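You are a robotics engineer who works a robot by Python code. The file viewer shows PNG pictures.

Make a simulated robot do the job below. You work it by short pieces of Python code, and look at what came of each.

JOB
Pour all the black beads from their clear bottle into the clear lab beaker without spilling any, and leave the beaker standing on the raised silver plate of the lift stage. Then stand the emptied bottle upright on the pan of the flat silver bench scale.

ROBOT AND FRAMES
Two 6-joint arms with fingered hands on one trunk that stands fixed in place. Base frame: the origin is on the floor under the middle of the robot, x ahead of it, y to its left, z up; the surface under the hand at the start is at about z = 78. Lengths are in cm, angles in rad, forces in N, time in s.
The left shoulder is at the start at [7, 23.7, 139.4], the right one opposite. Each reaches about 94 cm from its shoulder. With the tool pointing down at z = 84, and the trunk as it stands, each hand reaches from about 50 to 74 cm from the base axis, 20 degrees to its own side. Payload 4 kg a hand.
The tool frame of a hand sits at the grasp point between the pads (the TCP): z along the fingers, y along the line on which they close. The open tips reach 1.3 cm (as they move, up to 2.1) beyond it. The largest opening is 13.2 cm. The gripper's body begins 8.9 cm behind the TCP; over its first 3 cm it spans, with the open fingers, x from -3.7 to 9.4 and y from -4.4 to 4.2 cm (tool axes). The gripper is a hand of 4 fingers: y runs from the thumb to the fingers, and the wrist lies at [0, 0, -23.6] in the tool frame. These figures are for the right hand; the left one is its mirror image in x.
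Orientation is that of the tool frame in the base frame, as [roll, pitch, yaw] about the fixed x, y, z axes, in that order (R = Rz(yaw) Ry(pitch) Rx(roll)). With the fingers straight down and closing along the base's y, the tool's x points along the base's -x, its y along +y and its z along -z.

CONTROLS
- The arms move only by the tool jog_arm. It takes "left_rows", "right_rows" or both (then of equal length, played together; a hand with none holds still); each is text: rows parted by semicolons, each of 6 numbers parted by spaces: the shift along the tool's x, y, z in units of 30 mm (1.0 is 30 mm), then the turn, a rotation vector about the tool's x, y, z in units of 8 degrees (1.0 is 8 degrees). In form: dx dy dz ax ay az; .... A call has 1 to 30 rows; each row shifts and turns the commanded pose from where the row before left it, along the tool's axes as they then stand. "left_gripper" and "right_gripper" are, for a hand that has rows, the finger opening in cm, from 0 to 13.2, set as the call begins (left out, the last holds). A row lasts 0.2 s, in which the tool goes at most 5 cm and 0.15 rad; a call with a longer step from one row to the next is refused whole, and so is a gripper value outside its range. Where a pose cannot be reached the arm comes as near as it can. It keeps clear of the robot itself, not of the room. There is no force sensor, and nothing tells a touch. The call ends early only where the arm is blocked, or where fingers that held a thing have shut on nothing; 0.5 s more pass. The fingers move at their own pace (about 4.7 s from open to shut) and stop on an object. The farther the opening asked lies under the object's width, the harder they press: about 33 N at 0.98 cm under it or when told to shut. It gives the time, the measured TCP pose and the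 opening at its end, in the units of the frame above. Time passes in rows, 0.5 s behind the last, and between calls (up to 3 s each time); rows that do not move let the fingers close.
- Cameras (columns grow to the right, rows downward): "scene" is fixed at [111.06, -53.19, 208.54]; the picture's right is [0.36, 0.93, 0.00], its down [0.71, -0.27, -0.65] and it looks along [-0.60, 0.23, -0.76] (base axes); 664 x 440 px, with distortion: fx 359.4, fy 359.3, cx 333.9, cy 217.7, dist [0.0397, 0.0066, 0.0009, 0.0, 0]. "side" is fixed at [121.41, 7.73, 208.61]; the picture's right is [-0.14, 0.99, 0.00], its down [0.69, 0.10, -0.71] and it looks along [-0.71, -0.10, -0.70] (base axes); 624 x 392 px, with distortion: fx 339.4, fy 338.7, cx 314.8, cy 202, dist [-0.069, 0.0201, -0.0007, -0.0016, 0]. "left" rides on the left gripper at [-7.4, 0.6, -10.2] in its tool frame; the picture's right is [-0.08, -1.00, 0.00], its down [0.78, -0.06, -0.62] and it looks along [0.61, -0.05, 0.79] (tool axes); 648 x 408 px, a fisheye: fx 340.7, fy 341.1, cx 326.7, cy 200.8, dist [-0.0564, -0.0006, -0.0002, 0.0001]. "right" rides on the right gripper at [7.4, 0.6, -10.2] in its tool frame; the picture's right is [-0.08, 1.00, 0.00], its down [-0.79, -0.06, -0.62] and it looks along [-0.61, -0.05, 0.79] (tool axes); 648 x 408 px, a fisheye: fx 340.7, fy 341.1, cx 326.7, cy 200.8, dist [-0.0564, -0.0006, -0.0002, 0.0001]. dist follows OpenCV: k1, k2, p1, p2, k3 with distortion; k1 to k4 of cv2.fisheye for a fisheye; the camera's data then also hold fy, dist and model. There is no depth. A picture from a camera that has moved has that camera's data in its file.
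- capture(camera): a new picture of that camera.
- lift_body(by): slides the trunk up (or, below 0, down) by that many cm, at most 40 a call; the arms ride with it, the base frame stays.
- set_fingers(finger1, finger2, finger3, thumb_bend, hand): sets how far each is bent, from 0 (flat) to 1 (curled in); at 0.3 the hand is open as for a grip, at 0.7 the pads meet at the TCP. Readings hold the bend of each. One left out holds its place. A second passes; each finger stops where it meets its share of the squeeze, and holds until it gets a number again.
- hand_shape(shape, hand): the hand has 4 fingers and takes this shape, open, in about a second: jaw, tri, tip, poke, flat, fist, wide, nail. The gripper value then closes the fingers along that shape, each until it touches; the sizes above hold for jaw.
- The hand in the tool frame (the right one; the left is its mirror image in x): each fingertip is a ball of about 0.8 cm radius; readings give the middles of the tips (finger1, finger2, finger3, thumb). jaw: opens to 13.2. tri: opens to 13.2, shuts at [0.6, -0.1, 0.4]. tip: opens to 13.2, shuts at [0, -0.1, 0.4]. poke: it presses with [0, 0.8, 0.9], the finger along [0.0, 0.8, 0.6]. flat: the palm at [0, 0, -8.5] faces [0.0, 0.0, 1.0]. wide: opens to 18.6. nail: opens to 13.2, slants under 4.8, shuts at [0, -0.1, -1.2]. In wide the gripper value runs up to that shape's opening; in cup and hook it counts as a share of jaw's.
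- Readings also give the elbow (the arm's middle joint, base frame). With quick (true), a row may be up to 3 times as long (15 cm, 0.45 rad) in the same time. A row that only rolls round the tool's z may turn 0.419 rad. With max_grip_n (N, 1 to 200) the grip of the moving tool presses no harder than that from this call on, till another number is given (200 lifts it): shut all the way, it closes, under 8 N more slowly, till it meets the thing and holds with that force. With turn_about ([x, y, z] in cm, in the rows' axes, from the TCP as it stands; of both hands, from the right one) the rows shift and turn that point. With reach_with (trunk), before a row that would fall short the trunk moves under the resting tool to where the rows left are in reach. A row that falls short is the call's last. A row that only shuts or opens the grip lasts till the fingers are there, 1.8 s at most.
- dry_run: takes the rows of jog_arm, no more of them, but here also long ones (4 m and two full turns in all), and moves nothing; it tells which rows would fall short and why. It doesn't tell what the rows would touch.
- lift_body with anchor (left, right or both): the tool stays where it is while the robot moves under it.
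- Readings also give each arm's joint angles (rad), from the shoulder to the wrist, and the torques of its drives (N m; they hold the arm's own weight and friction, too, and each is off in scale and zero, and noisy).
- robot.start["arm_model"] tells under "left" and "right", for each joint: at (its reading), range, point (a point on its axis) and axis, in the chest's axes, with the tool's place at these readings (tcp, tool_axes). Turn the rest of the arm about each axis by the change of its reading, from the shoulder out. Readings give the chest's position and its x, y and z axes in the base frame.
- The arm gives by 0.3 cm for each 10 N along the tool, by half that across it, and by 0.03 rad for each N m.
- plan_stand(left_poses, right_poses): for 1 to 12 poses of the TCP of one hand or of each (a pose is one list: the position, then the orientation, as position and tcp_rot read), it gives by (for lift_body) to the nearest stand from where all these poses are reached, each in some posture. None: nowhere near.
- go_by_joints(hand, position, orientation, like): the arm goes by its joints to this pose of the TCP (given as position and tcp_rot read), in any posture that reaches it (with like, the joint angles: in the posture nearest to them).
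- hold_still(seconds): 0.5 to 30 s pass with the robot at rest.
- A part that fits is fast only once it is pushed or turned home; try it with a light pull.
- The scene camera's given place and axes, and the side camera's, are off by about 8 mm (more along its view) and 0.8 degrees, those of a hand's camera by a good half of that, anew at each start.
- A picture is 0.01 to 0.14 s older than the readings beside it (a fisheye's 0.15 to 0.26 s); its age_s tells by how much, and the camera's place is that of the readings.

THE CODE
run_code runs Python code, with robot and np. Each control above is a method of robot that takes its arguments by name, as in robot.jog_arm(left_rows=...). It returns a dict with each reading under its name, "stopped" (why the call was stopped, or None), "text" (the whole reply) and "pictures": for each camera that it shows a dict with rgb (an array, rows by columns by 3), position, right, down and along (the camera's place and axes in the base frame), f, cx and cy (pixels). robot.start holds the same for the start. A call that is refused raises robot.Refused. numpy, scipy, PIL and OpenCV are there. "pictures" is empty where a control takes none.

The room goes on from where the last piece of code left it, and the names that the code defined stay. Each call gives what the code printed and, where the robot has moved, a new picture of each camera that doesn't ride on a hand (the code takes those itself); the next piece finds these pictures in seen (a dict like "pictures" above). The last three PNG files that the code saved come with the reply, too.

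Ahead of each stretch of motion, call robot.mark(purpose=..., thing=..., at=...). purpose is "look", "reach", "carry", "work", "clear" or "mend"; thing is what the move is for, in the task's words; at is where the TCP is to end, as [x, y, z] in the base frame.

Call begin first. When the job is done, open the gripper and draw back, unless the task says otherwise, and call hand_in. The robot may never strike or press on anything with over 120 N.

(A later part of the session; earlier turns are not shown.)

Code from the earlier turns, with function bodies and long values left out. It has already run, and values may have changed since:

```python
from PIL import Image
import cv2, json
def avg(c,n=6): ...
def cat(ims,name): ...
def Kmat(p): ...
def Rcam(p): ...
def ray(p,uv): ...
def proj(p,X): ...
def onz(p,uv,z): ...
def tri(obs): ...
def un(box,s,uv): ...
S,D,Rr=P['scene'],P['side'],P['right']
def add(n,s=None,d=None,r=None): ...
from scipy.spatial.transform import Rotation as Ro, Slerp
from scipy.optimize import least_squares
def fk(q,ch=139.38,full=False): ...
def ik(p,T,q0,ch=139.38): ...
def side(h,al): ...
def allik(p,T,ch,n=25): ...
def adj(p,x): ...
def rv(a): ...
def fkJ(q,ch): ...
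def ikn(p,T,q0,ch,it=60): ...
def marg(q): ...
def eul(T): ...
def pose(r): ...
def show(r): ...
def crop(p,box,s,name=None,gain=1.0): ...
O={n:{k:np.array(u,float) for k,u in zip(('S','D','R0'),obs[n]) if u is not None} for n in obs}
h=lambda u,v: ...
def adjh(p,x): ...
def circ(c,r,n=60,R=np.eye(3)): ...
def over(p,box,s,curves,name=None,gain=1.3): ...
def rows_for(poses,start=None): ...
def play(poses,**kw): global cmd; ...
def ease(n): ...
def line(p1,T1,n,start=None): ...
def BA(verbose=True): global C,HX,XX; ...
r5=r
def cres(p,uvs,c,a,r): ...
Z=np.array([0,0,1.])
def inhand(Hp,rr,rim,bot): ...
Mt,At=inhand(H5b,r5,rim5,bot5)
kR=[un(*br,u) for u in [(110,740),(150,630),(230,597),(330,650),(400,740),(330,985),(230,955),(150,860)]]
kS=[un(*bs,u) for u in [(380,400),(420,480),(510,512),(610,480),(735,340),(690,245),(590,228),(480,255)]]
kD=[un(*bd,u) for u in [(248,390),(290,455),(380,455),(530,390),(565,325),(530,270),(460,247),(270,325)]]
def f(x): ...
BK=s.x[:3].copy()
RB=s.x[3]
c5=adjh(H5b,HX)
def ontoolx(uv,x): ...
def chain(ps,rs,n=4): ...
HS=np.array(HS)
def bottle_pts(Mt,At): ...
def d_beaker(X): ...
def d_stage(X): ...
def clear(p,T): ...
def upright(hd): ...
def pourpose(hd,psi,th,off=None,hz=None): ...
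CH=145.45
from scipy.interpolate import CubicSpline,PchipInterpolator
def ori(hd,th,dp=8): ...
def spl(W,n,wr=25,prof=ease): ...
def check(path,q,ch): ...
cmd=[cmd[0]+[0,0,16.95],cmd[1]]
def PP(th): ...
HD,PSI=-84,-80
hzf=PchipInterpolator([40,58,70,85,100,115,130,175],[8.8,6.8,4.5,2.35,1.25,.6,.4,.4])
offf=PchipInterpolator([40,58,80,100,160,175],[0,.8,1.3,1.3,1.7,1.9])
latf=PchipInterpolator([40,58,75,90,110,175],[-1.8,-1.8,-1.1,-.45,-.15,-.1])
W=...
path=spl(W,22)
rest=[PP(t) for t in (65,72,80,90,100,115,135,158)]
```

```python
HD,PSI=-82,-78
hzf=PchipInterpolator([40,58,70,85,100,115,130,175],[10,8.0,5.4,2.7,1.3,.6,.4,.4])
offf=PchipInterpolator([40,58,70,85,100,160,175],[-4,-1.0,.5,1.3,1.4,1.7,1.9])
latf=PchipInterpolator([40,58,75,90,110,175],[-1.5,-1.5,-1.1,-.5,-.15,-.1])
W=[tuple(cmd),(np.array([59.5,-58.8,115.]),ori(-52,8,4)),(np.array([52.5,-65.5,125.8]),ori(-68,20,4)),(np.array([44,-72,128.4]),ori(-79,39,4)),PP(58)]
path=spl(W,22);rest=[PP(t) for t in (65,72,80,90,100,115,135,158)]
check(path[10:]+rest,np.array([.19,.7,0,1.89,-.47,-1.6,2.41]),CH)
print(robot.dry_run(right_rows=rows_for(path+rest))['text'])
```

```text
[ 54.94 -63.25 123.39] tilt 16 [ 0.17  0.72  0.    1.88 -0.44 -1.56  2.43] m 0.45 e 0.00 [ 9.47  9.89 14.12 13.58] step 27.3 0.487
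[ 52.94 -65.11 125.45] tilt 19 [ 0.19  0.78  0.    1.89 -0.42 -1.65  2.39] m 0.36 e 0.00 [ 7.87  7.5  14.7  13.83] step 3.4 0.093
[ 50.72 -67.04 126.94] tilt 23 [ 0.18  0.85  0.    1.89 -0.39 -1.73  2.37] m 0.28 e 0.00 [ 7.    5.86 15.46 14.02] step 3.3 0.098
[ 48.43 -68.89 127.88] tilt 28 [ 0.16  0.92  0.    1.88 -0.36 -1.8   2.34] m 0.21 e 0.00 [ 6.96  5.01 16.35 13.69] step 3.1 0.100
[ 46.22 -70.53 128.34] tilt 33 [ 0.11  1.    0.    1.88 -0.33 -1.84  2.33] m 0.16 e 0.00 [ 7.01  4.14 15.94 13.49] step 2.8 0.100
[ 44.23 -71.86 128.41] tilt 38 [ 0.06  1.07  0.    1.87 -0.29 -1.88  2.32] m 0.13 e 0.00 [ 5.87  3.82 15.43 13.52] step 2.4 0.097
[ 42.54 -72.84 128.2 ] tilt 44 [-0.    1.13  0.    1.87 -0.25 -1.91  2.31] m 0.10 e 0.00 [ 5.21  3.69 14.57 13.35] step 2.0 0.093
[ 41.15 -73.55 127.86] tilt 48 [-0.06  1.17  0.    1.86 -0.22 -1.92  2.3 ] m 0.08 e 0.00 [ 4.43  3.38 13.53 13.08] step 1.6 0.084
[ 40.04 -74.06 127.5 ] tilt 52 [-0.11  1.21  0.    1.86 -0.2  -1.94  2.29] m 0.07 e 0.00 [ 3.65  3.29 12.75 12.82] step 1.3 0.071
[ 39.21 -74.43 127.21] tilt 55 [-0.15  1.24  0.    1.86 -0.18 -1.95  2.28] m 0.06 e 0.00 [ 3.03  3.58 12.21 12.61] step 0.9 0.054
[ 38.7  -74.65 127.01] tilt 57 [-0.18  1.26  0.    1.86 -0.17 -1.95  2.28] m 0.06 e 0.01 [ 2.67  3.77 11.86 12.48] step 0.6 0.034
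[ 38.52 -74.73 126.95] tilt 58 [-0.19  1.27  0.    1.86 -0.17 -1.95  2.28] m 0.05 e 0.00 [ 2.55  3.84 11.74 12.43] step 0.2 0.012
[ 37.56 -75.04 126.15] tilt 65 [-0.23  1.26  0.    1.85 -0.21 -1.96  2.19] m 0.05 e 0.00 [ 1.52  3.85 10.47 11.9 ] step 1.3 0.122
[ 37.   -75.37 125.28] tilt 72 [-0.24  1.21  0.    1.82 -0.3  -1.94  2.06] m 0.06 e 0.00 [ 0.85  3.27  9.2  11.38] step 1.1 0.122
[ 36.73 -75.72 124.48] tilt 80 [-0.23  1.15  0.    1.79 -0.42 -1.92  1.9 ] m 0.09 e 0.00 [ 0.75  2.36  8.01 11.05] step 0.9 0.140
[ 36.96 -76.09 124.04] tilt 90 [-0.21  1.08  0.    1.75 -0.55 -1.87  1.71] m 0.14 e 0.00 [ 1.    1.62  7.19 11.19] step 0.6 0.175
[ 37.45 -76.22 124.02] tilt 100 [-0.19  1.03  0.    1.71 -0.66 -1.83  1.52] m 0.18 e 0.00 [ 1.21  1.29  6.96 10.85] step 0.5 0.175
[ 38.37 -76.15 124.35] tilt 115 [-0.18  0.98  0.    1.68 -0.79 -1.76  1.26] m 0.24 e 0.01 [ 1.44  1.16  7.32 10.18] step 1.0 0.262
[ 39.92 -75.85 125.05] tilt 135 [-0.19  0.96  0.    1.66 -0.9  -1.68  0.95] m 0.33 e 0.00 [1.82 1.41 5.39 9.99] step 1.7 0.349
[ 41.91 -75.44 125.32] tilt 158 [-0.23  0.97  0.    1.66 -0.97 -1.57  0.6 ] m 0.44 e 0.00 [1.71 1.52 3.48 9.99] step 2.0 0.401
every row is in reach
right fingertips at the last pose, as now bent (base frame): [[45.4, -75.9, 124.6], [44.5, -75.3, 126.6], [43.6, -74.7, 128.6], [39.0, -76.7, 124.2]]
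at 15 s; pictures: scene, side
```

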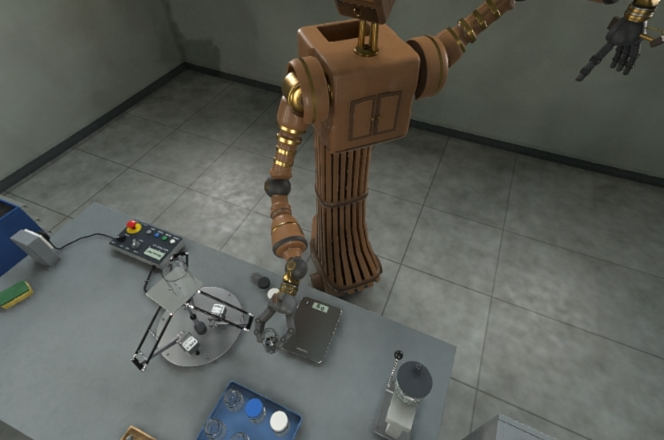

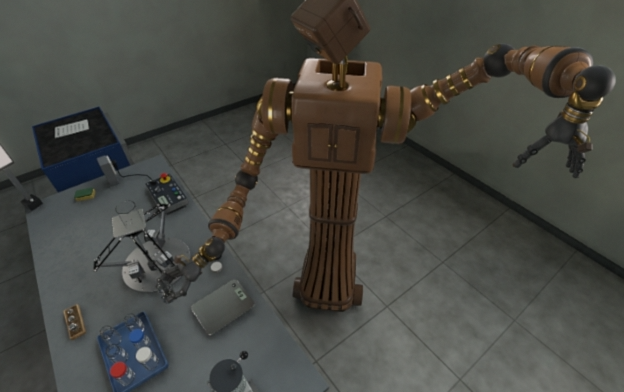

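```python
path=spl(W,24)
robot.mark(purpose='carry',thing='clear bottle with the black beads',at=path[-1][0].tolist())
r=play(path);r6=r;print(r['right_fingertips'])
H6=avg('right');over(adjh(H6,HX),(0,0,648,408),2,[circ(BK,RB),circ([BK[0],BK[1],109.9],RB-.1)],'a.png',gain=1.1)
```

```text
{'stopped': None, 'time_s': 20.1, 'right_position': [38.66, -74.89, 126.79], 'right_tcp_rot': [1.723, -0.541, -0.203], 'right_gripper_width': 4.46, 'right_joint angles': [-0.195, 1.279, 0.0, 1.859, -0.15, -1.951, 2.285], 'chest position': [0.09, -0.05, 145.32]}
dev [ 0.14 -0.16 -0.16] [0.2  0.39 0.06]
[[2.33, 2.67, 0.5], [0.03, 2.85, 0.48], [-2.29, 2.83, 0.58], [0.07, -3.39, 0.36]]
right std 3.128644925891699
at 21 s; pictures: scene, side, a.png
```

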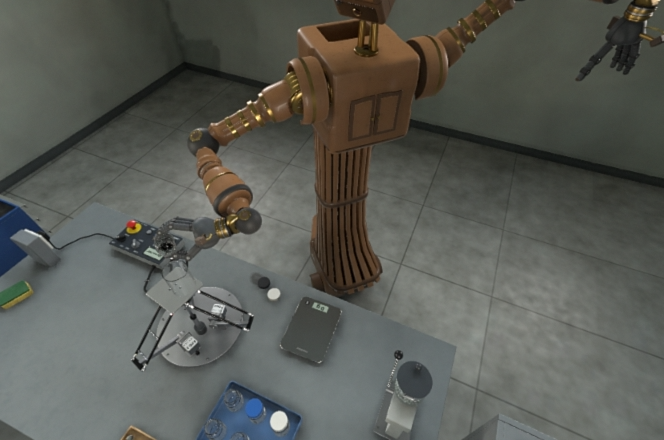

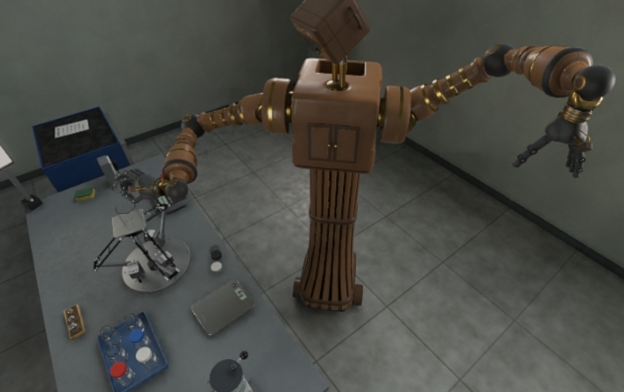

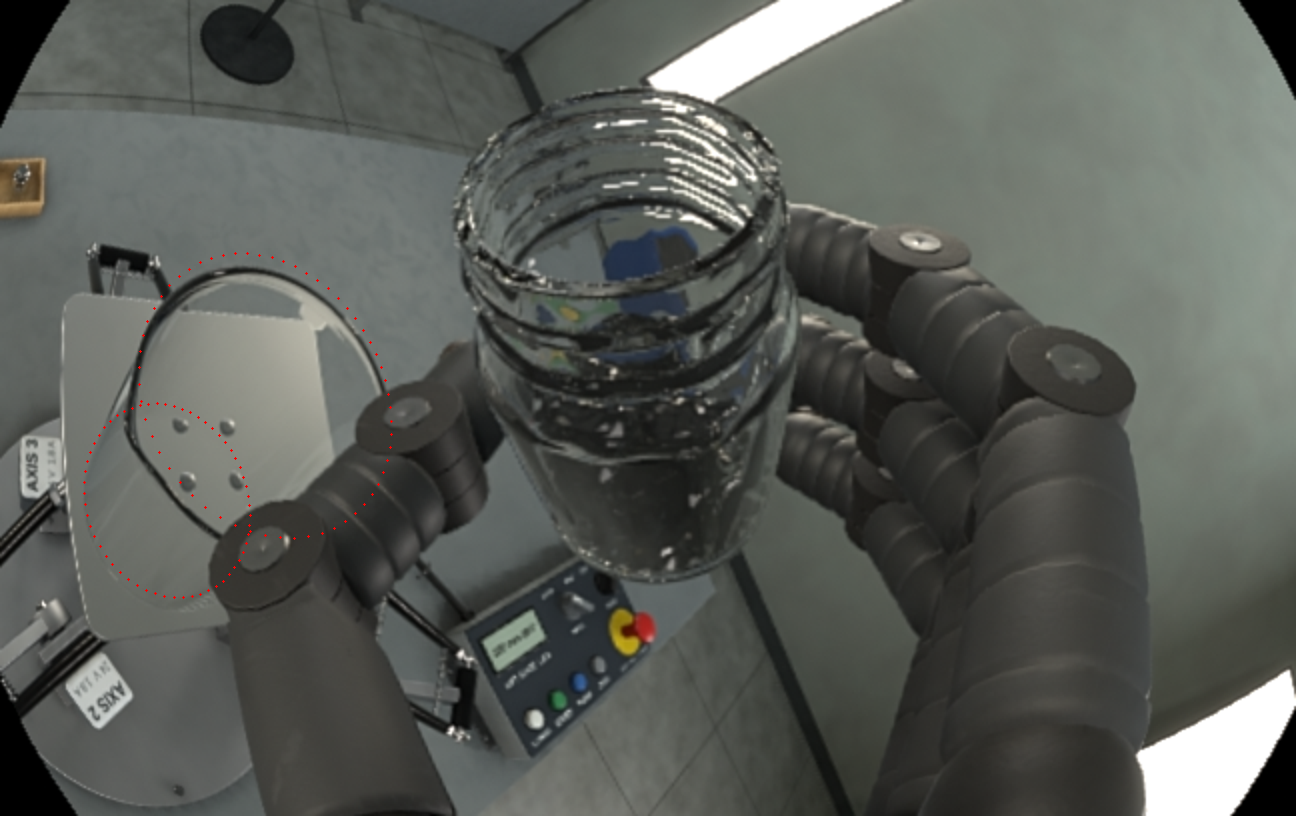

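```python
k6=[h(*u) for u in [(245,269),(200,279),(160,312),(143,348),(300,285),(350,330),(381,385),(218,535),(195,517)]]
c6=adjh(H6,HX)
def f(x):return np.concatenate([cres(C[k],u,x[:3],Z,x[3])*w for k,u,w in [('R0',kR,1),('S',kS,.6),('D',kD,.6)]]+[cres(c6,k6,x[:3],Z,x[3])*.7])
s=least_squares(f,[43,-75,119,3.6]);print('beaker',s.x,s.fun)
for R_ in(3.4,3.5,3.6):print(R_,least_squares(lambda x:cres(c6,k6,x,Z,R_),s.x[:3]).x)
print(tri([(c6,h(66,292)),(C['R0'],O['Dd']['R0'])]),tri([(c6,h(95,643)),(C['R0'],O['C']['R0'])]))
BK=s.x[:3].copy();RB=s.x[3]
for t in (58,62,66,70,75,80,85,90,95,100,110,120,140,160,170):print(t,PP(t)[0],clear(*PP(t)))
p,T=pose(r6)
im=np.array(over(c6,(0,100,300,408),4,[circ(BK,RB),circ([BK[0],BK[1],109.9],RB-.1)],gain=1.2))
for sp in HS[:12]:
    X=p+T@sp[:3];u=(proj(c6,X)-[0,100])*4;cv2.circle(im,(int(u[0]),int(u[1])),int(4*340*sp[3]/np.linalg.norm(X-c6['position'])),(0,255,0),1)
Image.fromarray(im).save('a.png')
```

```text
beaker [ 43.01 -74.57 119.68   3.42] [-1.64 -1.04 -0.71  1.13  1.77 -0.75 -1.68 -1.24 -0.81 -0.98 -0.95 -0.24  0.45  1.04  0.89  0.08 -0.76 -0.87 -0.31 -0.2   0.13  0.61  0.14 -0.66  0.53  0.75
  0.2   0.01  0.58  0.94  0.48 -0.58 -0.41]
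3.4 [ 43.01 -74.51 119.68]
3.5 [ 42.93 -74.76 119.3 ]
3.6 [ 42.85 -75.01 118.93]
(array([ 50.48, -78.75, 110.51]), [[2.0, -0.6], [0.9, 0.4]]) (array([ 43.85, -69.01, 110.85]), [[1.1, -0.3], [0.5, 0.3]])
58 [ 38.41 -74.25 127.15] [ 2.58  3.88 11.99 12.63]
62 [ 37.83 -74.4  126.76] [ 2.02  4.02 11.34 12.4 ]
66 [ 37.34 -74.6  126.2 ] [ 1.42  3.84 10.54 12.01]
70 [ 37.   -74.79 125.69] [ 1.02  3.51  9.8  11.7 ]
75 [ 36.75 -75.01 125.16] [ 0.81  2.98  9.02 11.44]
80 [ 36.62 -75.23 124.67] [ 0.83  2.38  8.31 11.27]
85 [ 36.67 -75.46 124.37] [ 0.95  1.92  7.8  11.27]
90 [ 36.86 -75.6  124.24] [ 1.08  1.65  7.49 11.39]
95 [ 37.08 -75.68 124.19] [ 1.2   1.45  7.32 11.17]
100 [ 37.34 -75.74 124.22] [ 1.29  1.31  7.27 11.05]
110 [ 37.93 -75.73 124.39] [ 1.44  1.14  7.42 10.54]
120 [ 38.62 -75.6  124.73] [ 1.6   1.16  7.41 10.28]
140 [ 40.24 -75.28 125.38] [ 2.01  1.42  5.14 10.19]
160 [ 41.97 -74.92 125.5 ] [ 1.74  1.43  3.69 10.19]
170 [ 42.77 -74.75 125.31] [ 1.57  1.29  3.41 10.2 ]
at 21 s; pictures: a.png
```

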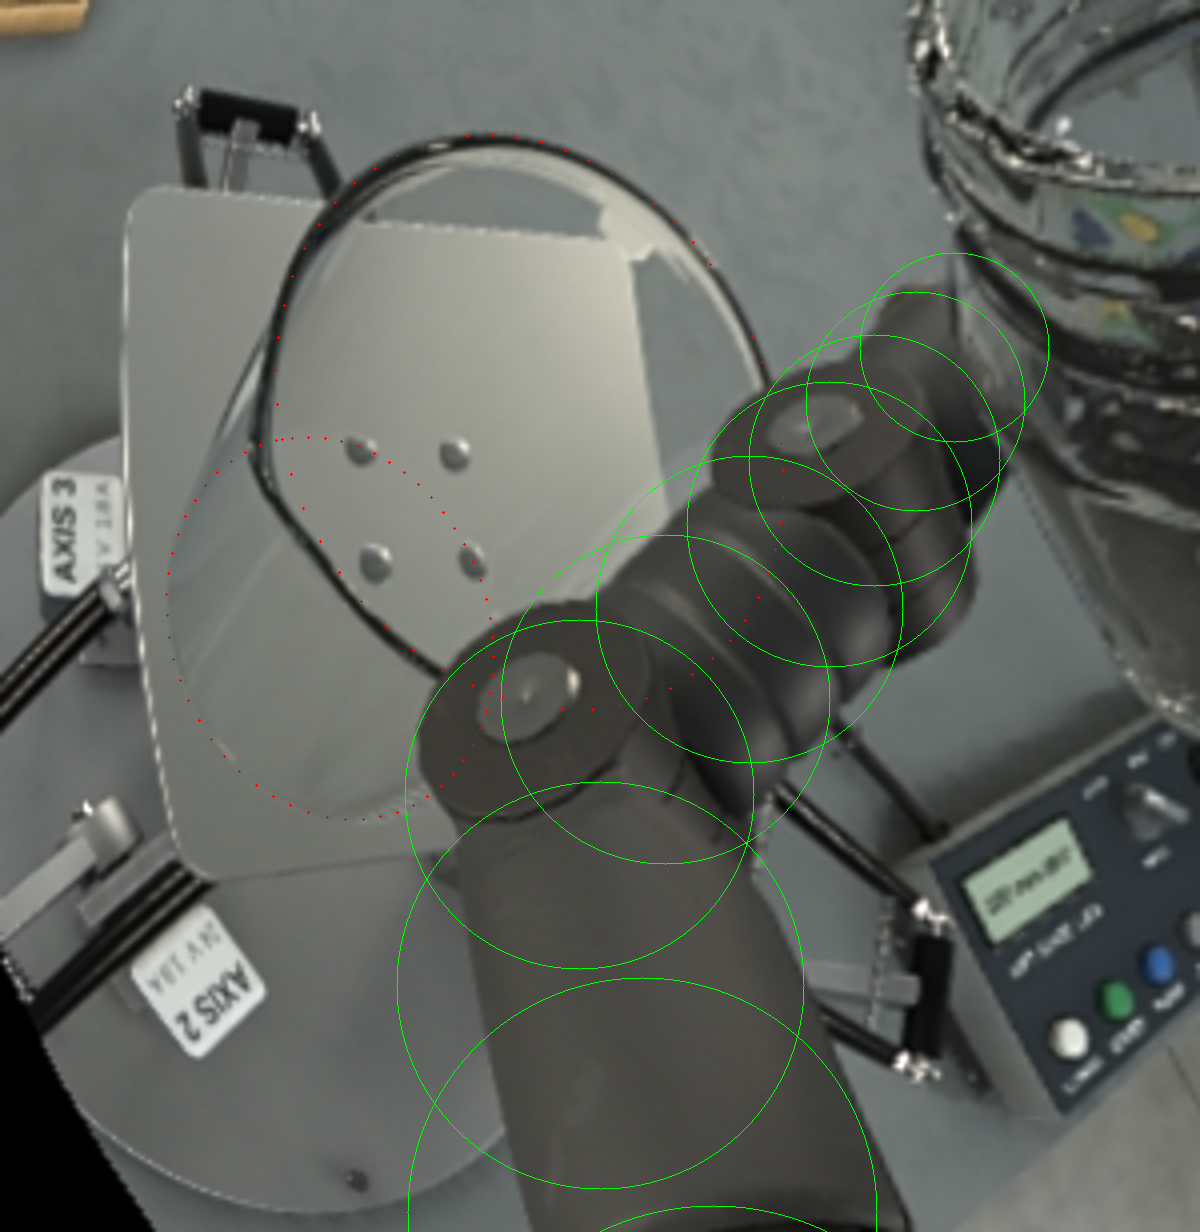

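```python
hzf=PchipInterpolator([40,58,70,85,100,115,130,175],[10,7.8,5.55,2.85,1.3,.55,.3,.3])
DEV=np.array([.12,-.15,-.15])
def PC_(th):
    p,T=PP(th);return p-DEV,T
n=14;e0=cmd[0]-PC_(58)[0];ths=58+32*ease(n)
path=[(PC_(t)[0]+e0*np.clip(1-(t-58)/12,0,1),PC_(t)[1]) for t in ths]
check([(p+DEV,T) for p,T in path],np.array(r6['right_joint angles']),145.35)
d=robot.dry_run(right_rows=rows_for(path+[PC_(t) for t in range(95,170,5)]))['text'];print(d)
if d.startswith('every'):
    robot.mark(purpose='work',thing='pour the black beads into the clear lab beaker',at=PP(155)[0].tolist())
    r=play(path);r7=r;print(r['right_fingertips'])
    H7=avg('right');over(adjh(H7,HX),(0,0,648,408),2,[circ(BK,RB),circ([BK[0],BK[1],109.9],RB-.1)],'a.png',gain=1.1)
```

```text
[ 38.56 -74.87 126.78] tilt 58 [-0.19  1.26  0.    1.85 -0.18 -1.95  2.27] m 0.06 e 0.01 [ 2.    3.53 11.53 12.28] step 0.2 0.008
[ 38.34 -74.85 126.7 ] tilt 60 [-0.2   1.26  0.    1.85 -0.18 -1.95  2.25] m 0.06 e 0.00 [ 1.88  3.65 11.37 12.25] step 0.2 0.023
[ 38.02 -74.83 126.56] tilt 62 [-0.21  1.26  0.    1.86 -0.19 -1.96  2.23] m 0.05 e 0.00 [ 1.67  3.75 11.09 12.18] step 0.4 0.035
[ 37.63 -74.82 126.34] tilt 64 [-0.23  1.26  0.    1.86 -0.2  -1.96  2.2 ] m 0.04 e 0.01 [ 1.42  3.79 10.73 12.07] step 0.4 0.045
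[ 37.25 -74.81 126.06] tilt 67 [-0.24  1.25  0.    1.86 -0.23 -1.97  2.16] m 0.04 e 0.01 [ 1.21  3.74 10.3  11.94] step 0.5 0.052
[ 36.97 -74.82 125.78] tilt 71 [-0.25  1.24  0.    1.85 -0.27 -1.97  2.1 ] m 0.04 e 0.02 [ 1.09  3.6   9.86 11.83] step 0.4 0.057
[ 36.79 -74.97 125.45] tilt 74 [-0.25  1.21  0.    1.84 -0.31 -1.96  2.03] m 0.05 e 0.00 [ 0.95  3.27  9.35 11.68] step 0.4 0.059
[ 36.67 -75.11 125.1 ] tilt 77 [-0.24  1.18  0.    1.82 -0.36 -1.95  1.96] m 0.06 e 0.00 [ 0.88  2.87  8.85 11.53] step 0.4 0.059
[ 36.62 -75.27 124.8 ] tilt 81 [-0.24  1.16  0.    1.81 -0.41 -1.94  1.89] m 0.07 e 0.00 [ 0.89  2.48  8.4  11.44] step 0.3 0.057
[ 36.64 -75.4  124.59] tilt 84 [-0.23  1.13  0.    1.8  -0.45 -1.92  1.83] m 0.09 e 0.00 [ 0.94  2.17  8.07 11.42] step 0.3 0.052
[ 36.71 -75.5  124.47] tilt 86 [-0.22  1.11  0.    1.78 -0.49 -1.91  1.78] m 0.10 e 0.01 [ 0.99  1.98  7.85 11.43] step 0.2 0.045
[ 36.79 -75.56 124.4 ] tilt 88 [-0.22  1.1   0.    1.77 -0.52 -1.9   1.74] m 0.11 e 0.01 [ 1.03  1.85  7.7  11.46] step 0.1 0.035
[ 36.84 -75.59 124.35] tilt 90 [-0.22  1.09  0.    1.77 -0.53 -1.89  1.71] m 0.11 e 0.00 [ 1.07  1.77  7.62 11.48] step 0.1 0.023
[ 36.86 -75.6  124.34] tilt 90 [-0.21  1.09  0.    1.77 -0.54 -1.89  1.7 ] m 0.12 e 0.00 [ 1.08  1.74  7.59 11.49] step 0.0 0.008
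every row is in reach
right fingertips at the last pose, as now bent (base frame): [[45.6, -75.1, 124.3], [45.0, -74.5, 126.4], [44.3, -73.8, 128.5], [39.2, -75.9, 124.7]]
{'stopped': None, 'time_s': 23.6, 'right_position': [36.84, -75.43, 124.35], 'right_tcp_rot': [1.511, -0.028, -0.139], 'right_gripper_width': 4.46, 'right_joint angles': [-0.223, 1.103, 0.0, 1.778, -0.522, -1.901, 1.712], 'chest position': [0.08, -0.05, 145.32]}
dev [ 0.1   0.02 -0.14] [ 0.25 -0.05  0.05]
[[2.33, 2.67, 0.5], [0.03, 2.85, 0.48], [-2.29, 2.83, 0.58], [0.07, -3.39, 0.36]]
right std 4.844062731736331
at 24 s; pictures: scene, side, a.png
```

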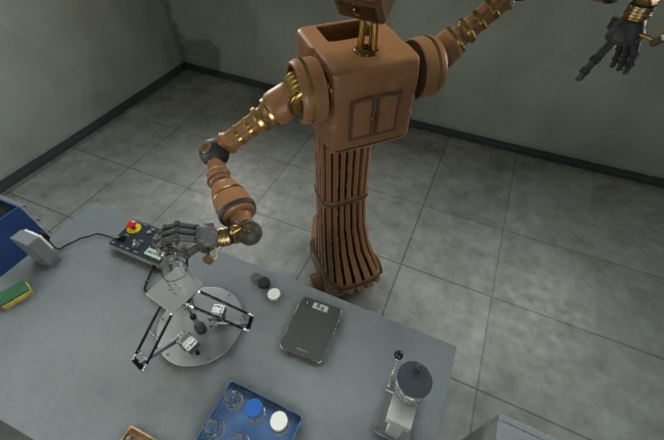

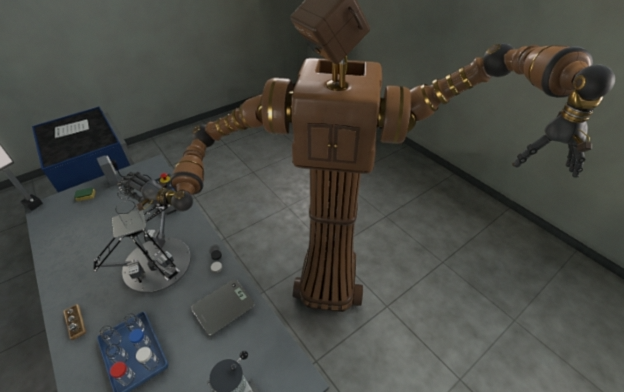

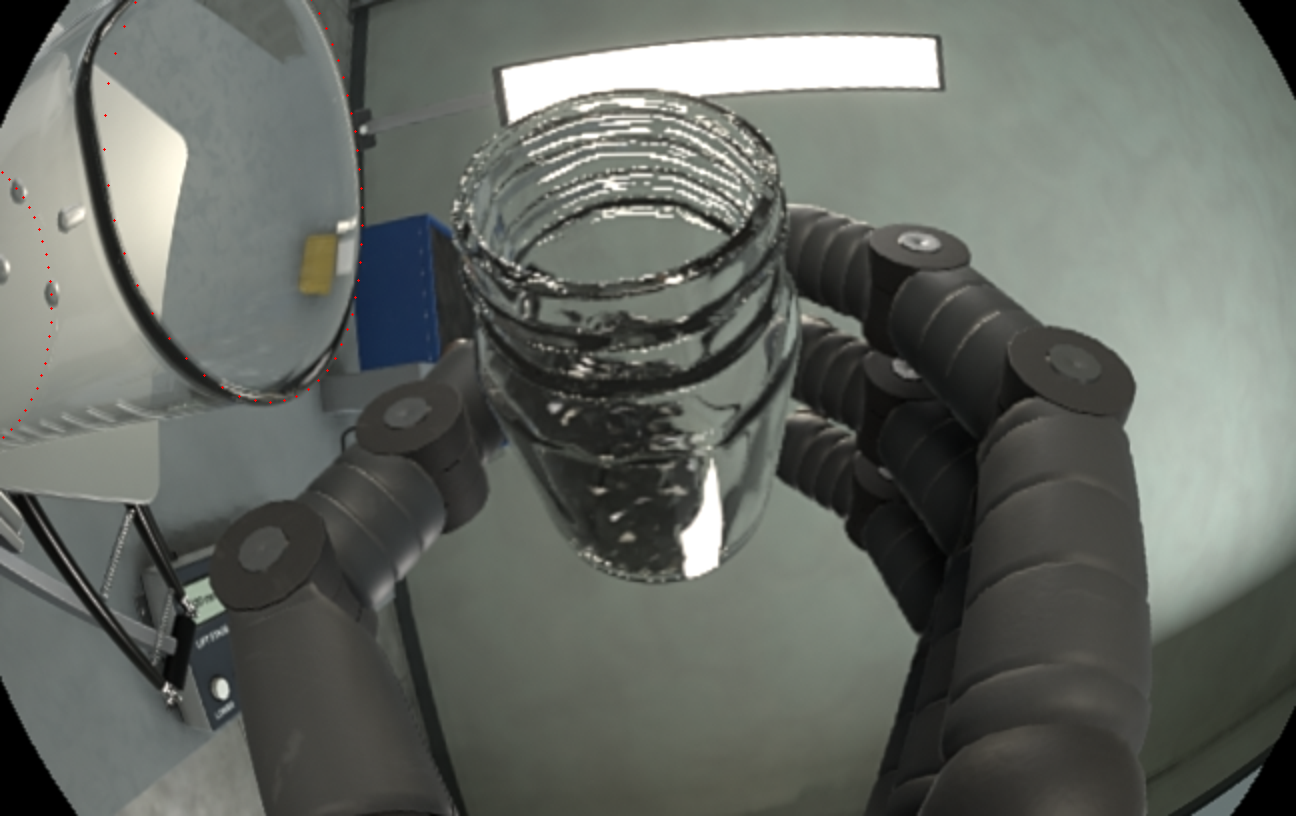

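```python
h90=float(hzf(90))
hzf=PchipInterpolator([40,58,70,85,90,100,112,125,175],[10,7.8,5.55,2.85,h90,1.1,.45,.1,.1])
DEV=np.array([.11,-.05,-.15])
def trap(n,a=.15):
    t=(np.arange(n)+.5)/n;v=np.minimum(1,np.minimum(t,1-t)/a);return np.cumsum(v)/v.sum()
e0=cmd[0]-PC_(90)[0];ths=90+40*trap(30)
path=[(PC_(t)[0]+e0*np.clip(1-(t-90)/6,0,1),PC_(t)[1]) for t in ths]
print(np.array([clear(p+DEV,T) for p,T in path]).min(0))
r=play(path);r8=r;print(r['right_fingertips'])
H8=avg('right',3);over(adjh(H8,HX),(0,0,648,408),2,[circ(BK,RB)],'a.png',gain=1.1)
```

```text
[1.12 0.87 5.9  9.88]
{'stopped': None, 'time_s': 31.7, 'right_position': [39.33, -75.36, 124.99], 'right_tcp_rot': [1.231, 0.627, -0.218], 'right_gripper_width': 4.46, 'right_joint angles': [-0.211, 0.984, 0.0, 1.691, -0.86, -1.719, 1.026], 'chest position': [0.1, -0.04, 145.32]}
dev [0.04 0.04 0.06] [-0.01  0.31  0.44]
[[2.33, 2.67, 0.5], [0.03, 2.85, 0.48], [-2.29, 2.83, 0.58], [0.07, -3.39, 0.36]]
right std 1.8284513278373762
at 32 s; pictures: scene, side, a.png
```

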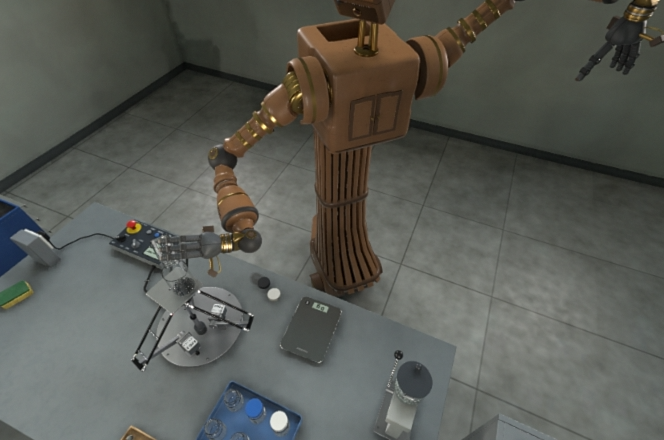

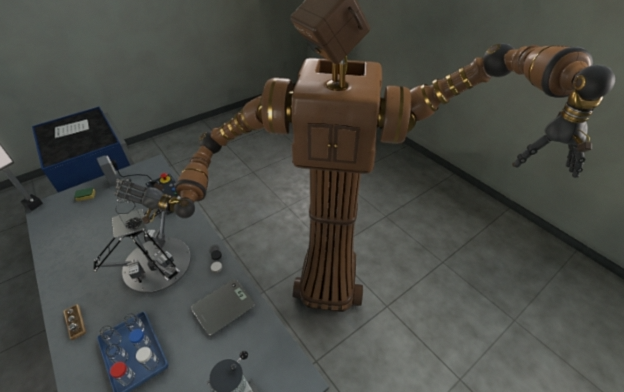

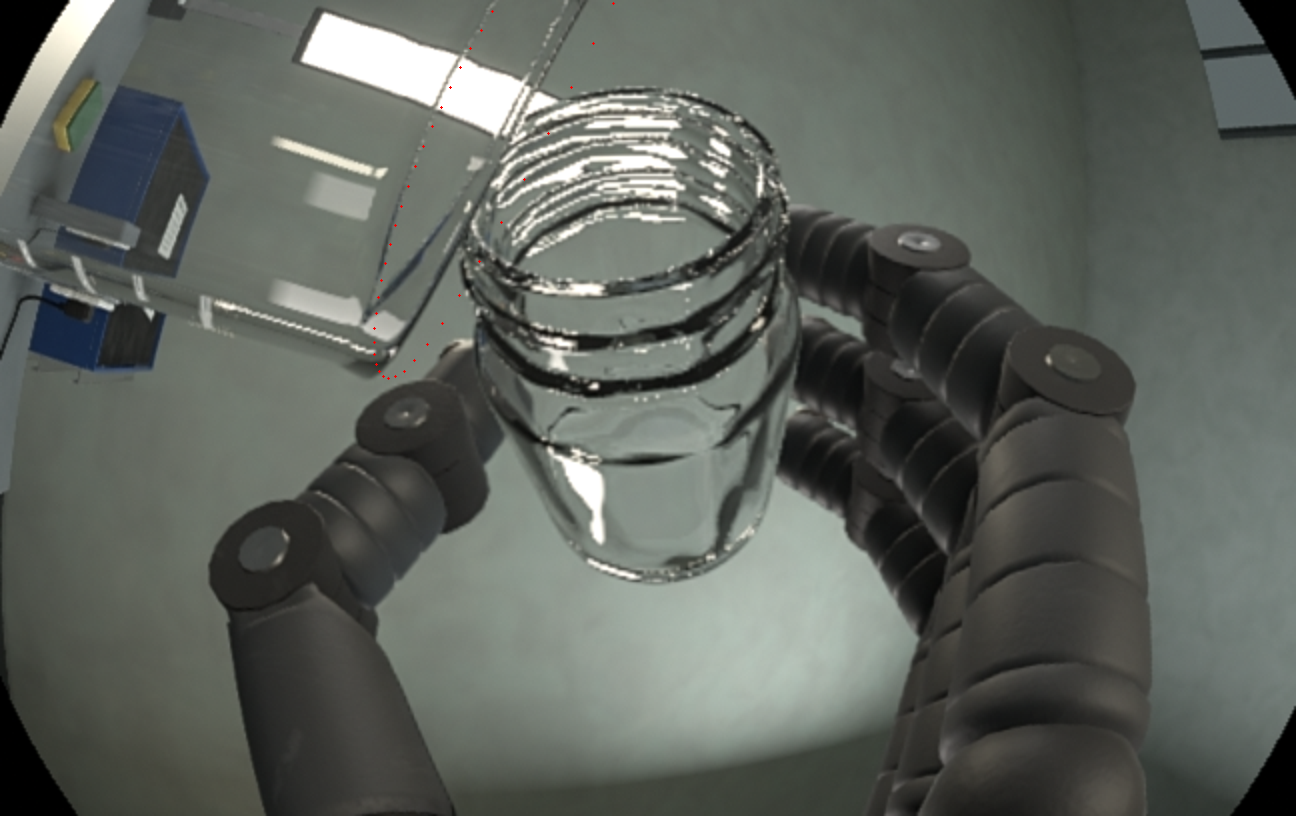

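```python
H8=avg('right',10);crop(H8,(210,25,430,305),4.5,'a.png',gain=1.5)
S8=avg('scene',4);D8=avg('side',4)
cat([crop(S,(110,210,280,380),4.5,gain=1.3),crop(S8,(110,210,280,380),4.5,gain=1.3)],'b.png')
cat([crop(S8,(145,220,225,305),9,gain=1.4),crop(D8,(100,165,180,250),9,gain=1.8)],'c.png')
```

```text
right std 2.9233076047740827
scene std 0.6264373968743053
side std 0.6021168858117274
at 32 s; pictures: a.png, b.png, c.png
```

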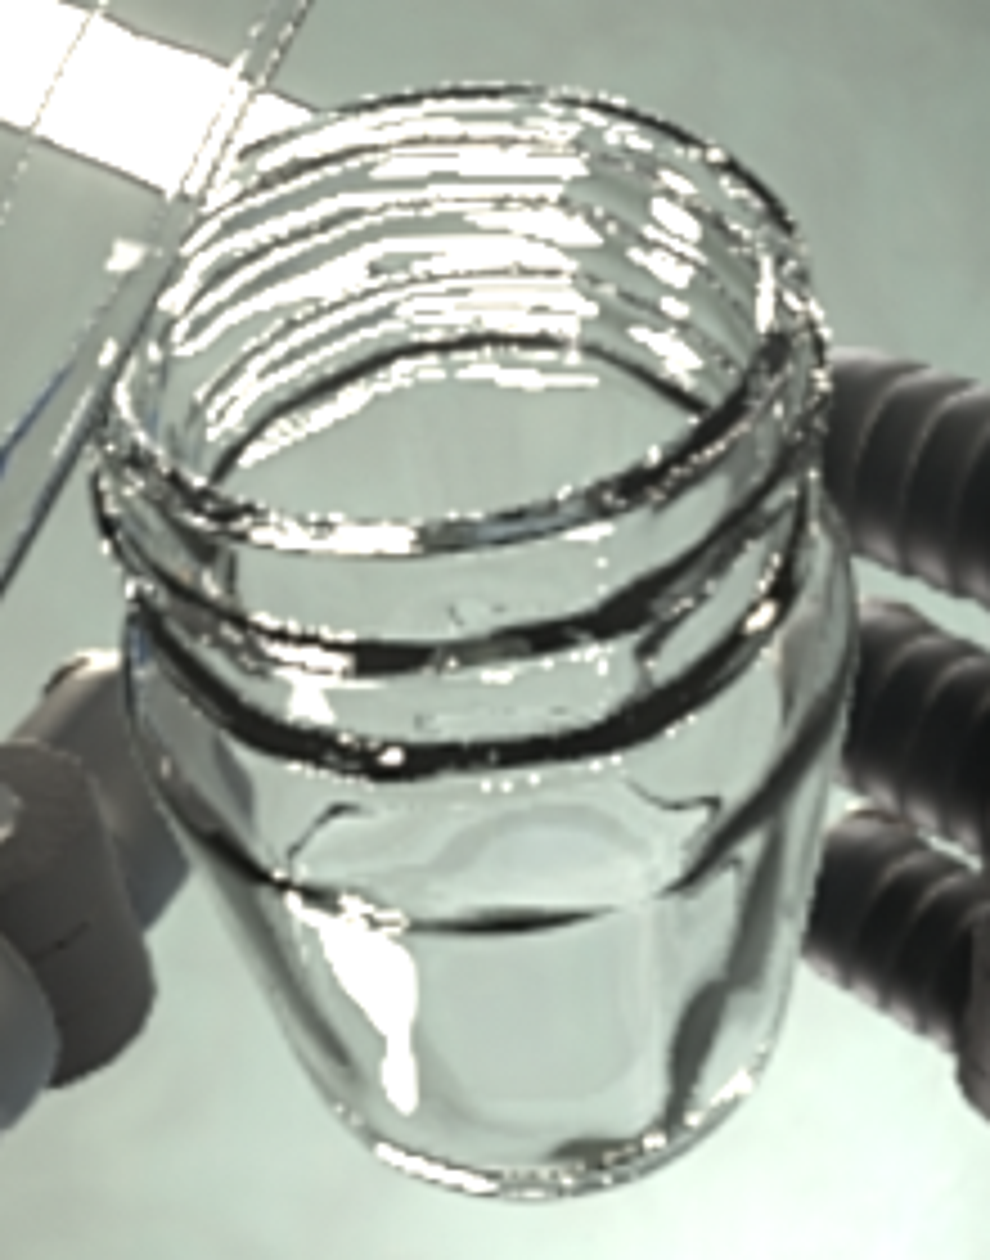

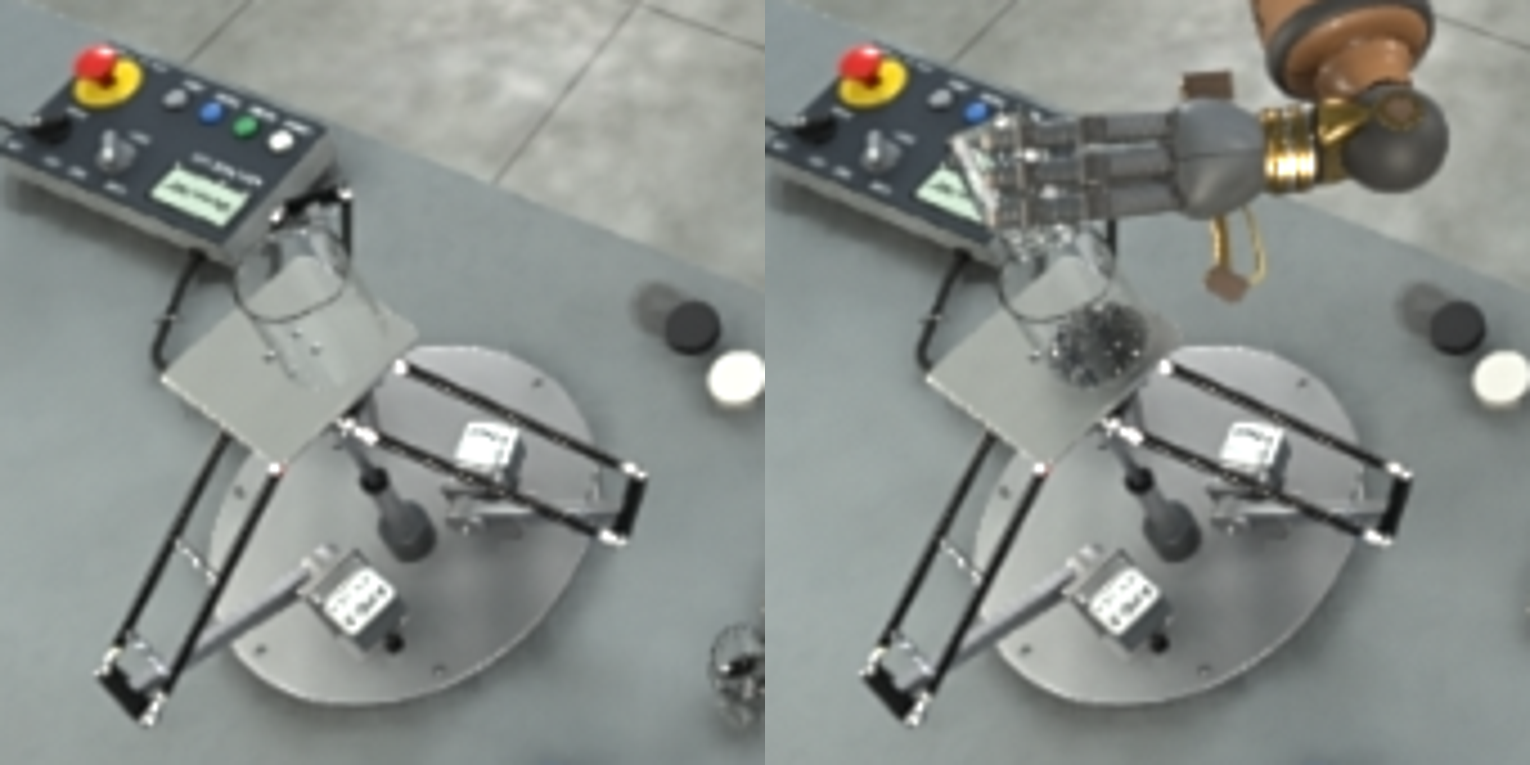

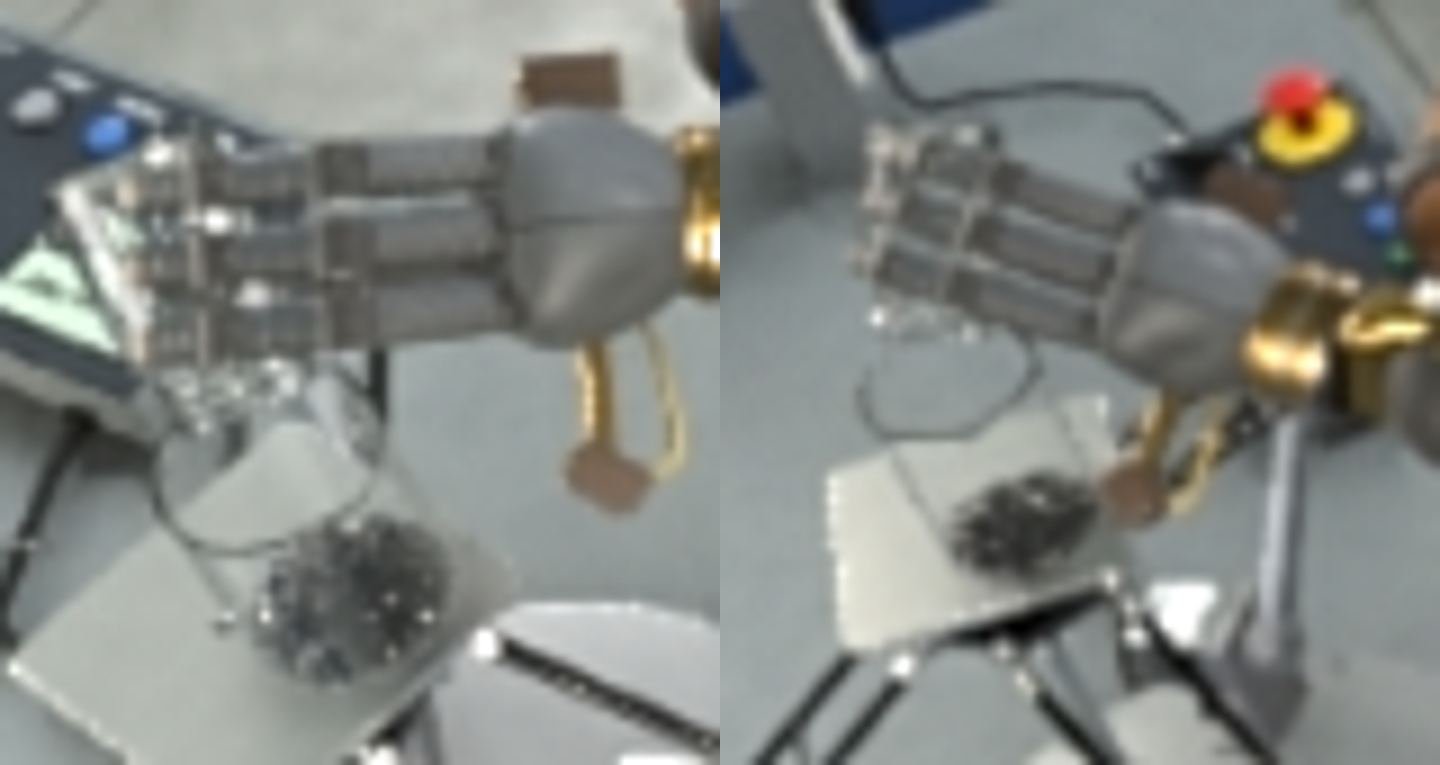

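```python
u_=np.array([.74,-.673,0]);v_=np.array([.673,.74,0])
C['H5']=c5
def warp(c,z,ur,vr):
    U,Vv=np.meshgrid(np.arange(*ur,.1),np.arange(*vr,.1));X=U.reshape(-1,1)*u_+Vv.reshape(-1,1)*v_+[0,0,z]
    uv=proj(c,X).astype(np.float32);g=np.asarray(c['rgb']).mean(2).astype(np.float32)
    w=cv2.remap(g,uv[:,0].reshape(U.shape),uv[:,1].reshape(U.shape),cv2.INTER_LINEAR)
    return cv2.GaussianBlur(w,(0,0),1.2)-cv2.GaussianBlur(w,(0,0),7)
zs=np.arange(76.6,78.8,.1)
for ur,vr in [((84,94),(9,19)),((84,94),(18,28)),((85,94),(-8,-3))]:
  for a,b in [('H1','H2'),('H1','H3'),('H2','H3')]:
    sc=[np.corrcoef(warp(C[a],z,ur,vr).ravel(),warp(C[b],z,ur,vr).ravel())[0,1] for z in zs];print(vr,a,b,zs[np.argmax(sc)].round(2),round(max(sc),2))
for z in (79.3,79.5,79.7):
    print(z,np.array([onz(C[k],u,z)@u_ for k,u in [('H1',h(600,474.5)),('H2',h(600,343)),('H3',h(600,669)),('H5',h(600,736))]]))
print([ (onz(C['R0'],un((190,0),6,u),79.5)@np.array([u_,v_]).T) for u in [(1130,440),(1000,345),(1100,725),(1200,620),(840,375),(750,828),(1060,465)]])
p8,T8=pose(r8);Xb,e=tri([(C['S'],un((145,220),9,(570,80))),(C['D'],un((100,165),9,(1243-720,190)))]);print(T8.T@(Xb-p8),e)
b8=((210,25),4.5)
rim8=[un(*b8,u) for u in [(510,84),(330,114),(160,220),(98,400),(215,522),(400,560),(620,520),(790,370),(795,225),(660,120)]]
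bot8=[un(*b8,u) for u in [(315,1090),(400,1166),(535,1200),(675,1167),(770,1065)]]
M8,A8=inhand(H8,r8,rim8,bot8)
```

```text
(9, 19) H1 H2 77.4 0.9
(9, 19) H1 H3 78.2 0.18
(9, 19) H2 H3 78.2 0.16
(18, 28) H1 H2 77.6 0.13
(18, 28) H1 H3 77.9 0.13
(18, 28) H2 H3 78.2 0.65
(-8, -3) H1 H2 77.4 0.87
(-8, -3) H1 H3 78.8 0.08
(-8, -3) H2 H3 78.8 0.05
79.3 [79.5  79.53 79.4  79.32]
79.5 [79.4  79.37 79.37 79.31]
79.7 [79.31 79.22 79.33 79.3 ]
[array([57.38,  9.86]), array([57.6,  3.7]), array([67.17, 16.88]), array([61.21, 16.9 ]), array([62.19, -0.13]), array([79.49,  8.79]), array([59.86,  8.49])]
[ -4.84   0.7  -11.72] [[-0.0, -0.1], [-0.0, 0.1]]
mouth [ 4.48 -0.23 -1.68] axis [ 0.94  0.   -0.34] tilt [  0.26 -19.93] rms 0.8991755570627784
at 32 s; pictures: none, as the robot has not moved
```

```python
Mt=(Mt+M8)/2;At=(At+A8)/2;At/=np.linalg.norm(At);BS=bottle_pts(Mt,At)
SC=69.6*u_+8.4*v_;Tp=upright(-30)
offb=Tp@Mt;pp_=np.array([SC[0]-offb[0],SC[1]-offb[1],84.0]);print(pp_,offb)
W=[tuple(cmd),(np.array([40.6,-73.6,128.2]),ori(-80,112,4)),(np.array([47,-65,127.5]),ori(-70,75,4)),(np.array([54.5,-51,115]),ori(-48,28,4)),(pp_+[0,0,14],Tp)]
path=spl(W,28,prof=lambda n:trap(n,.25));check(path,np.array(r8['right_joint angles']),145.35)
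print(robot.dry_run(right_rows=rows_for(path+[(pp_+[0,0,11.5],Tp)]))['text'])
```

```text
[ 57.15 -40.94  84.  ] [0.   0.31 4.84]
[ 39.32 -75.35 125.05] tilt 129 [-0.19  0.97  0.    1.69 -0.87 -1.72  1.02] m 0.29 e 0.01 [ 1.8   1.3   6.27 10.24] step 0.1 0.010
[ 39.43 -75.2  125.42] tilt 127 [-0.19  0.97  0.    1.7  -0.86 -1.73  1.04] m 0.28 e 0.00 [ 1.77  1.75  6.97 10.68] step 0.4 0.031
[ 39.6  -74.95 126.03] tilt 124 [-0.18  0.98  0.    1.71 -0.84 -1.74  1.07] m 0.26 e 0.01 [ 1.77  2.41  8.16 11.41] step 0.7 0.051
[ 39.88 -74.58 126.83] tilt 120 [-0.16  0.99  0.    1.73 -0.82 -1.76  1.11] m 0.24 e 0.02 [ 1.89  3.15  9.82 12.41] step 0.9 0.072
[ 40.29 -74.01 127.74] tilt 115 [-0.13  0.99  0.    1.76 -0.79 -1.79  1.16] m 0.22 e 0.02 [ 2.18  4.02 10.79 13.61] step 1.1 0.091
[ 40.95 -73.14 128.56] tilt 109 [-0.1   0.98  0.    1.79 -0.78 -1.8   1.21] m 0.21 e 0.00 [ 2.73  4.95 11.56 14.82] step 1.4 0.110
[ 41.95 -71.83 129.06] tilt 102 [-0.04  0.95  0.    1.82 -0.78 -1.81  1.26] m 0.20 e 0.00 [ 3.53  6.   12.14 15.82] step 1.7 0.128
[ 43.24 -70.15 129.12] tilt 94 [ 0.01  0.89  0.    1.84 -0.8  -1.8   1.32] m 0.21 e 0.00 [ 4.57  6.46 12.49 16.17] step 2.1 0.136
[ 44.64 -68.28 128.77] tilt 87 [ 0.06  0.81  0.    1.87 -0.83 -1.78  1.37] m 0.23 e 0.00 [ 5.26  6.14 13.08 15.83] step 2.4 0.134
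[ 46.09 -66.3  128.08] tilt 80 [ 0.09  0.74  0.    1.89 -0.85 -1.75  1.44] m 0.26 e 0.00 [ 6.31  5.6  13.98 14.77] step 2.5 0.132
[ 47.48 -64.3  127.15] tilt 73 [ 0.11  0.67  0.    1.91 -0.86 -1.72  1.51] m 0.29 e 0.00 [ 8.09  5.86 14.52 13.77] step 2.6 0.131
[ 48.77 -62.34 126.04] tilt 66 [ 0.12  0.61  0.    1.93 -0.86 -1.68  1.59] m 0.33 e 0.00 [10.24  6.96 15.03 13.24] step 2.6 0.129
[ 49.95 -60.42 124.75] tilt 59 [ 0.12  0.55  0.    1.95 -0.86 -1.64  1.67] m 0.37 e 0.00 [10.76  8.44 15.86 13.27] step 2.6 0.127
[ 51.03 -58.53 123.27] tilt 52 [ 0.11  0.5   0.    1.97 -0.84 -1.59  1.76] m 0.42 e 0.00 [11.64 10.12 16.4  13.73] step 2.6 0.124
[ 52.01 -56.69 121.61] tilt 46 [ 0.09  0.46  0.    1.98 -0.83 -1.54  1.85] m 0.47 e 0.00 [12.94 12.08 16.03 14.27] step 2.7 0.121
[ 52.88 -54.89 119.77] tilt 40 [ 0.06  0.42  0.    1.99 -0.81 -1.47  1.94] m 0.52 e 0.00 [14.6  14.22 16.   14.79] step 2.7 0.117
[ 53.67 -53.12 117.75] tilt 35 [ 0.03  0.38  0.    2.   -0.8  -1.4   2.03] m 0.52 e 0.00 [16.42 16.29 16.36 15.62] step 2.8 0.112
[ 54.35 -51.4  115.55] tilt 29 [-0.01  0.35  0.    1.99 -0.78 -1.32  2.12] m 0.52 e 0.00 [18.22 18.33 17.14 16.9 ] step 2.9 0.107
[ 54.94 -49.72 113.17] tilt 24 [-0.05  0.31  0.    1.98 -0.77 -1.23  2.2 ] m 0.53 e 0.00 [19.98 20.33 17.94 17.14] step 3.0 0.101
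[ 55.46 -48.07 110.63] tilt 19 [-0.08  0.29  0.    1.96 -0.76 -1.13  2.28] m 0.56 e 0.00 [21.64 22.38 17.29 16.65] step 3.1 0.097
[ 55.9  -46.46 107.96] tilt 15 [-0.11  0.26  0.    1.93 -0.76 -1.03  2.36] m 0.59 e 0.00 [23.27 24.71 16.55 16.04] step 3.2 0.093
[ 56.27 -44.98 105.38] tilt 11 [-0.14  0.24  0.    1.89 -0.76 -0.93  2.43] m 0.57 e 0.00 [24.86 26.87 15.82 15.42] step 3.0 0.085
[ 56.56 -43.74 103.16] tilt 8 [-0.15  0.22  0.    1.84 -0.76 -0.84  2.5 ] m 0.50 e 0.00 [25.93 28.41 15.26 15.21] step 2.6 0.070
[ 56.78 -42.73 101.31] tilt 5 [-0.17  0.21  0.    1.8  -0.77 -0.77  2.56] m 0.44 e 0.00 [26.85 29.67 15.04 15.4 ] step 2.1 0.057
[ 56.94 -41.94  99.87] tilt 3 [-0.17  0.2   0.    1.77 -0.79 -0.71  2.6 ] m 0.40 e 0.00 [27.66 30.71 14.96 15.76] step 1.7 0.044
[ 57.06 -41.38  98.83] tilt 1 [-0.18  0.19  0.    1.74 -0.8  -0.66  2.64] m 0.36 e 0.00 [28.29 31.36 14.99 16.14] step 1.2 0.032
[ 57.13 -41.05  98.21] tilt 0 [-0.18  0.18  0.    1.73 -0.81 -0.64  2.67] m 0.34 e 0.01 [28.68 31.77 15.06 16.4 ] step 0.7 0.019
[ 57.15 -40.94  98.  ] tilt 0 [-0.18  0.18  0.    1.72 -0.82 -0.63  2.67] m 0.33 e 0.00 [28.82 31.91 15.09 16.5 ] step 0.2 0.006
every row is in reach
right fingertips at the last pose, as now bent (base frame): [[56.7, -43.9, 97.5], [56.0, -43.6, 95.3], [55.3, -43.3, 93.1], [58.9, -38.2, 95.4]]
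at 32 s; pictures: scene, side
```

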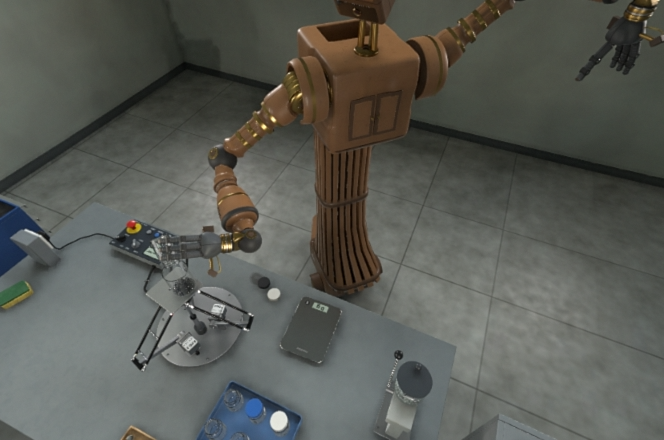

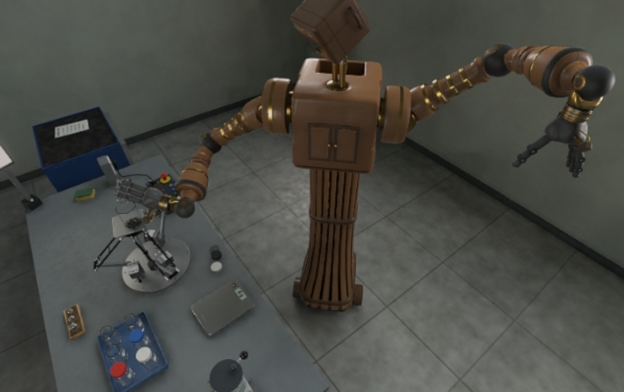

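```python
robot.mark(purpose='carry',thing='emptied bottle',at=pp_.tolist())
r=play(path);r9=r;print(r['right_fingertips'],r['right_joint torques'])
H9=avg('right',8);crop(H9,(0,0,648,408),2,'a.png',gain=1.2);crop(H9,(210,25,430,305),4,'b.png',gain=1.4)
```

```text
{'stopped': None, 'time_s': 37.6, 'right_position': [56.94, -41.08, 97.78], 'right_tcp_rot': [3.141, -1.215, -0.521], 'right_gripper_width': 4.46, 'right_joint angles': [-0.182, 0.188, 0.0, 1.73, -0.796, -0.63, 2.66], 'chest position': [0.08, -0.01, 145.32]}
dev [-0.21 -0.14 -0.22] [0.19 0.34 0.12]
[[2.33, 2.67, 0.5], [0.03, 2.85, 0.48], [-2.29, 2.83, 0.58], [0.07, -3.39, 0.36]] [7.02, 4.35, -0.3, 9.01, -0.5, 0.53, -0.01]
right std 4.099333792044897
at 39 s; pictures: scene, side, a.png, b.png
```

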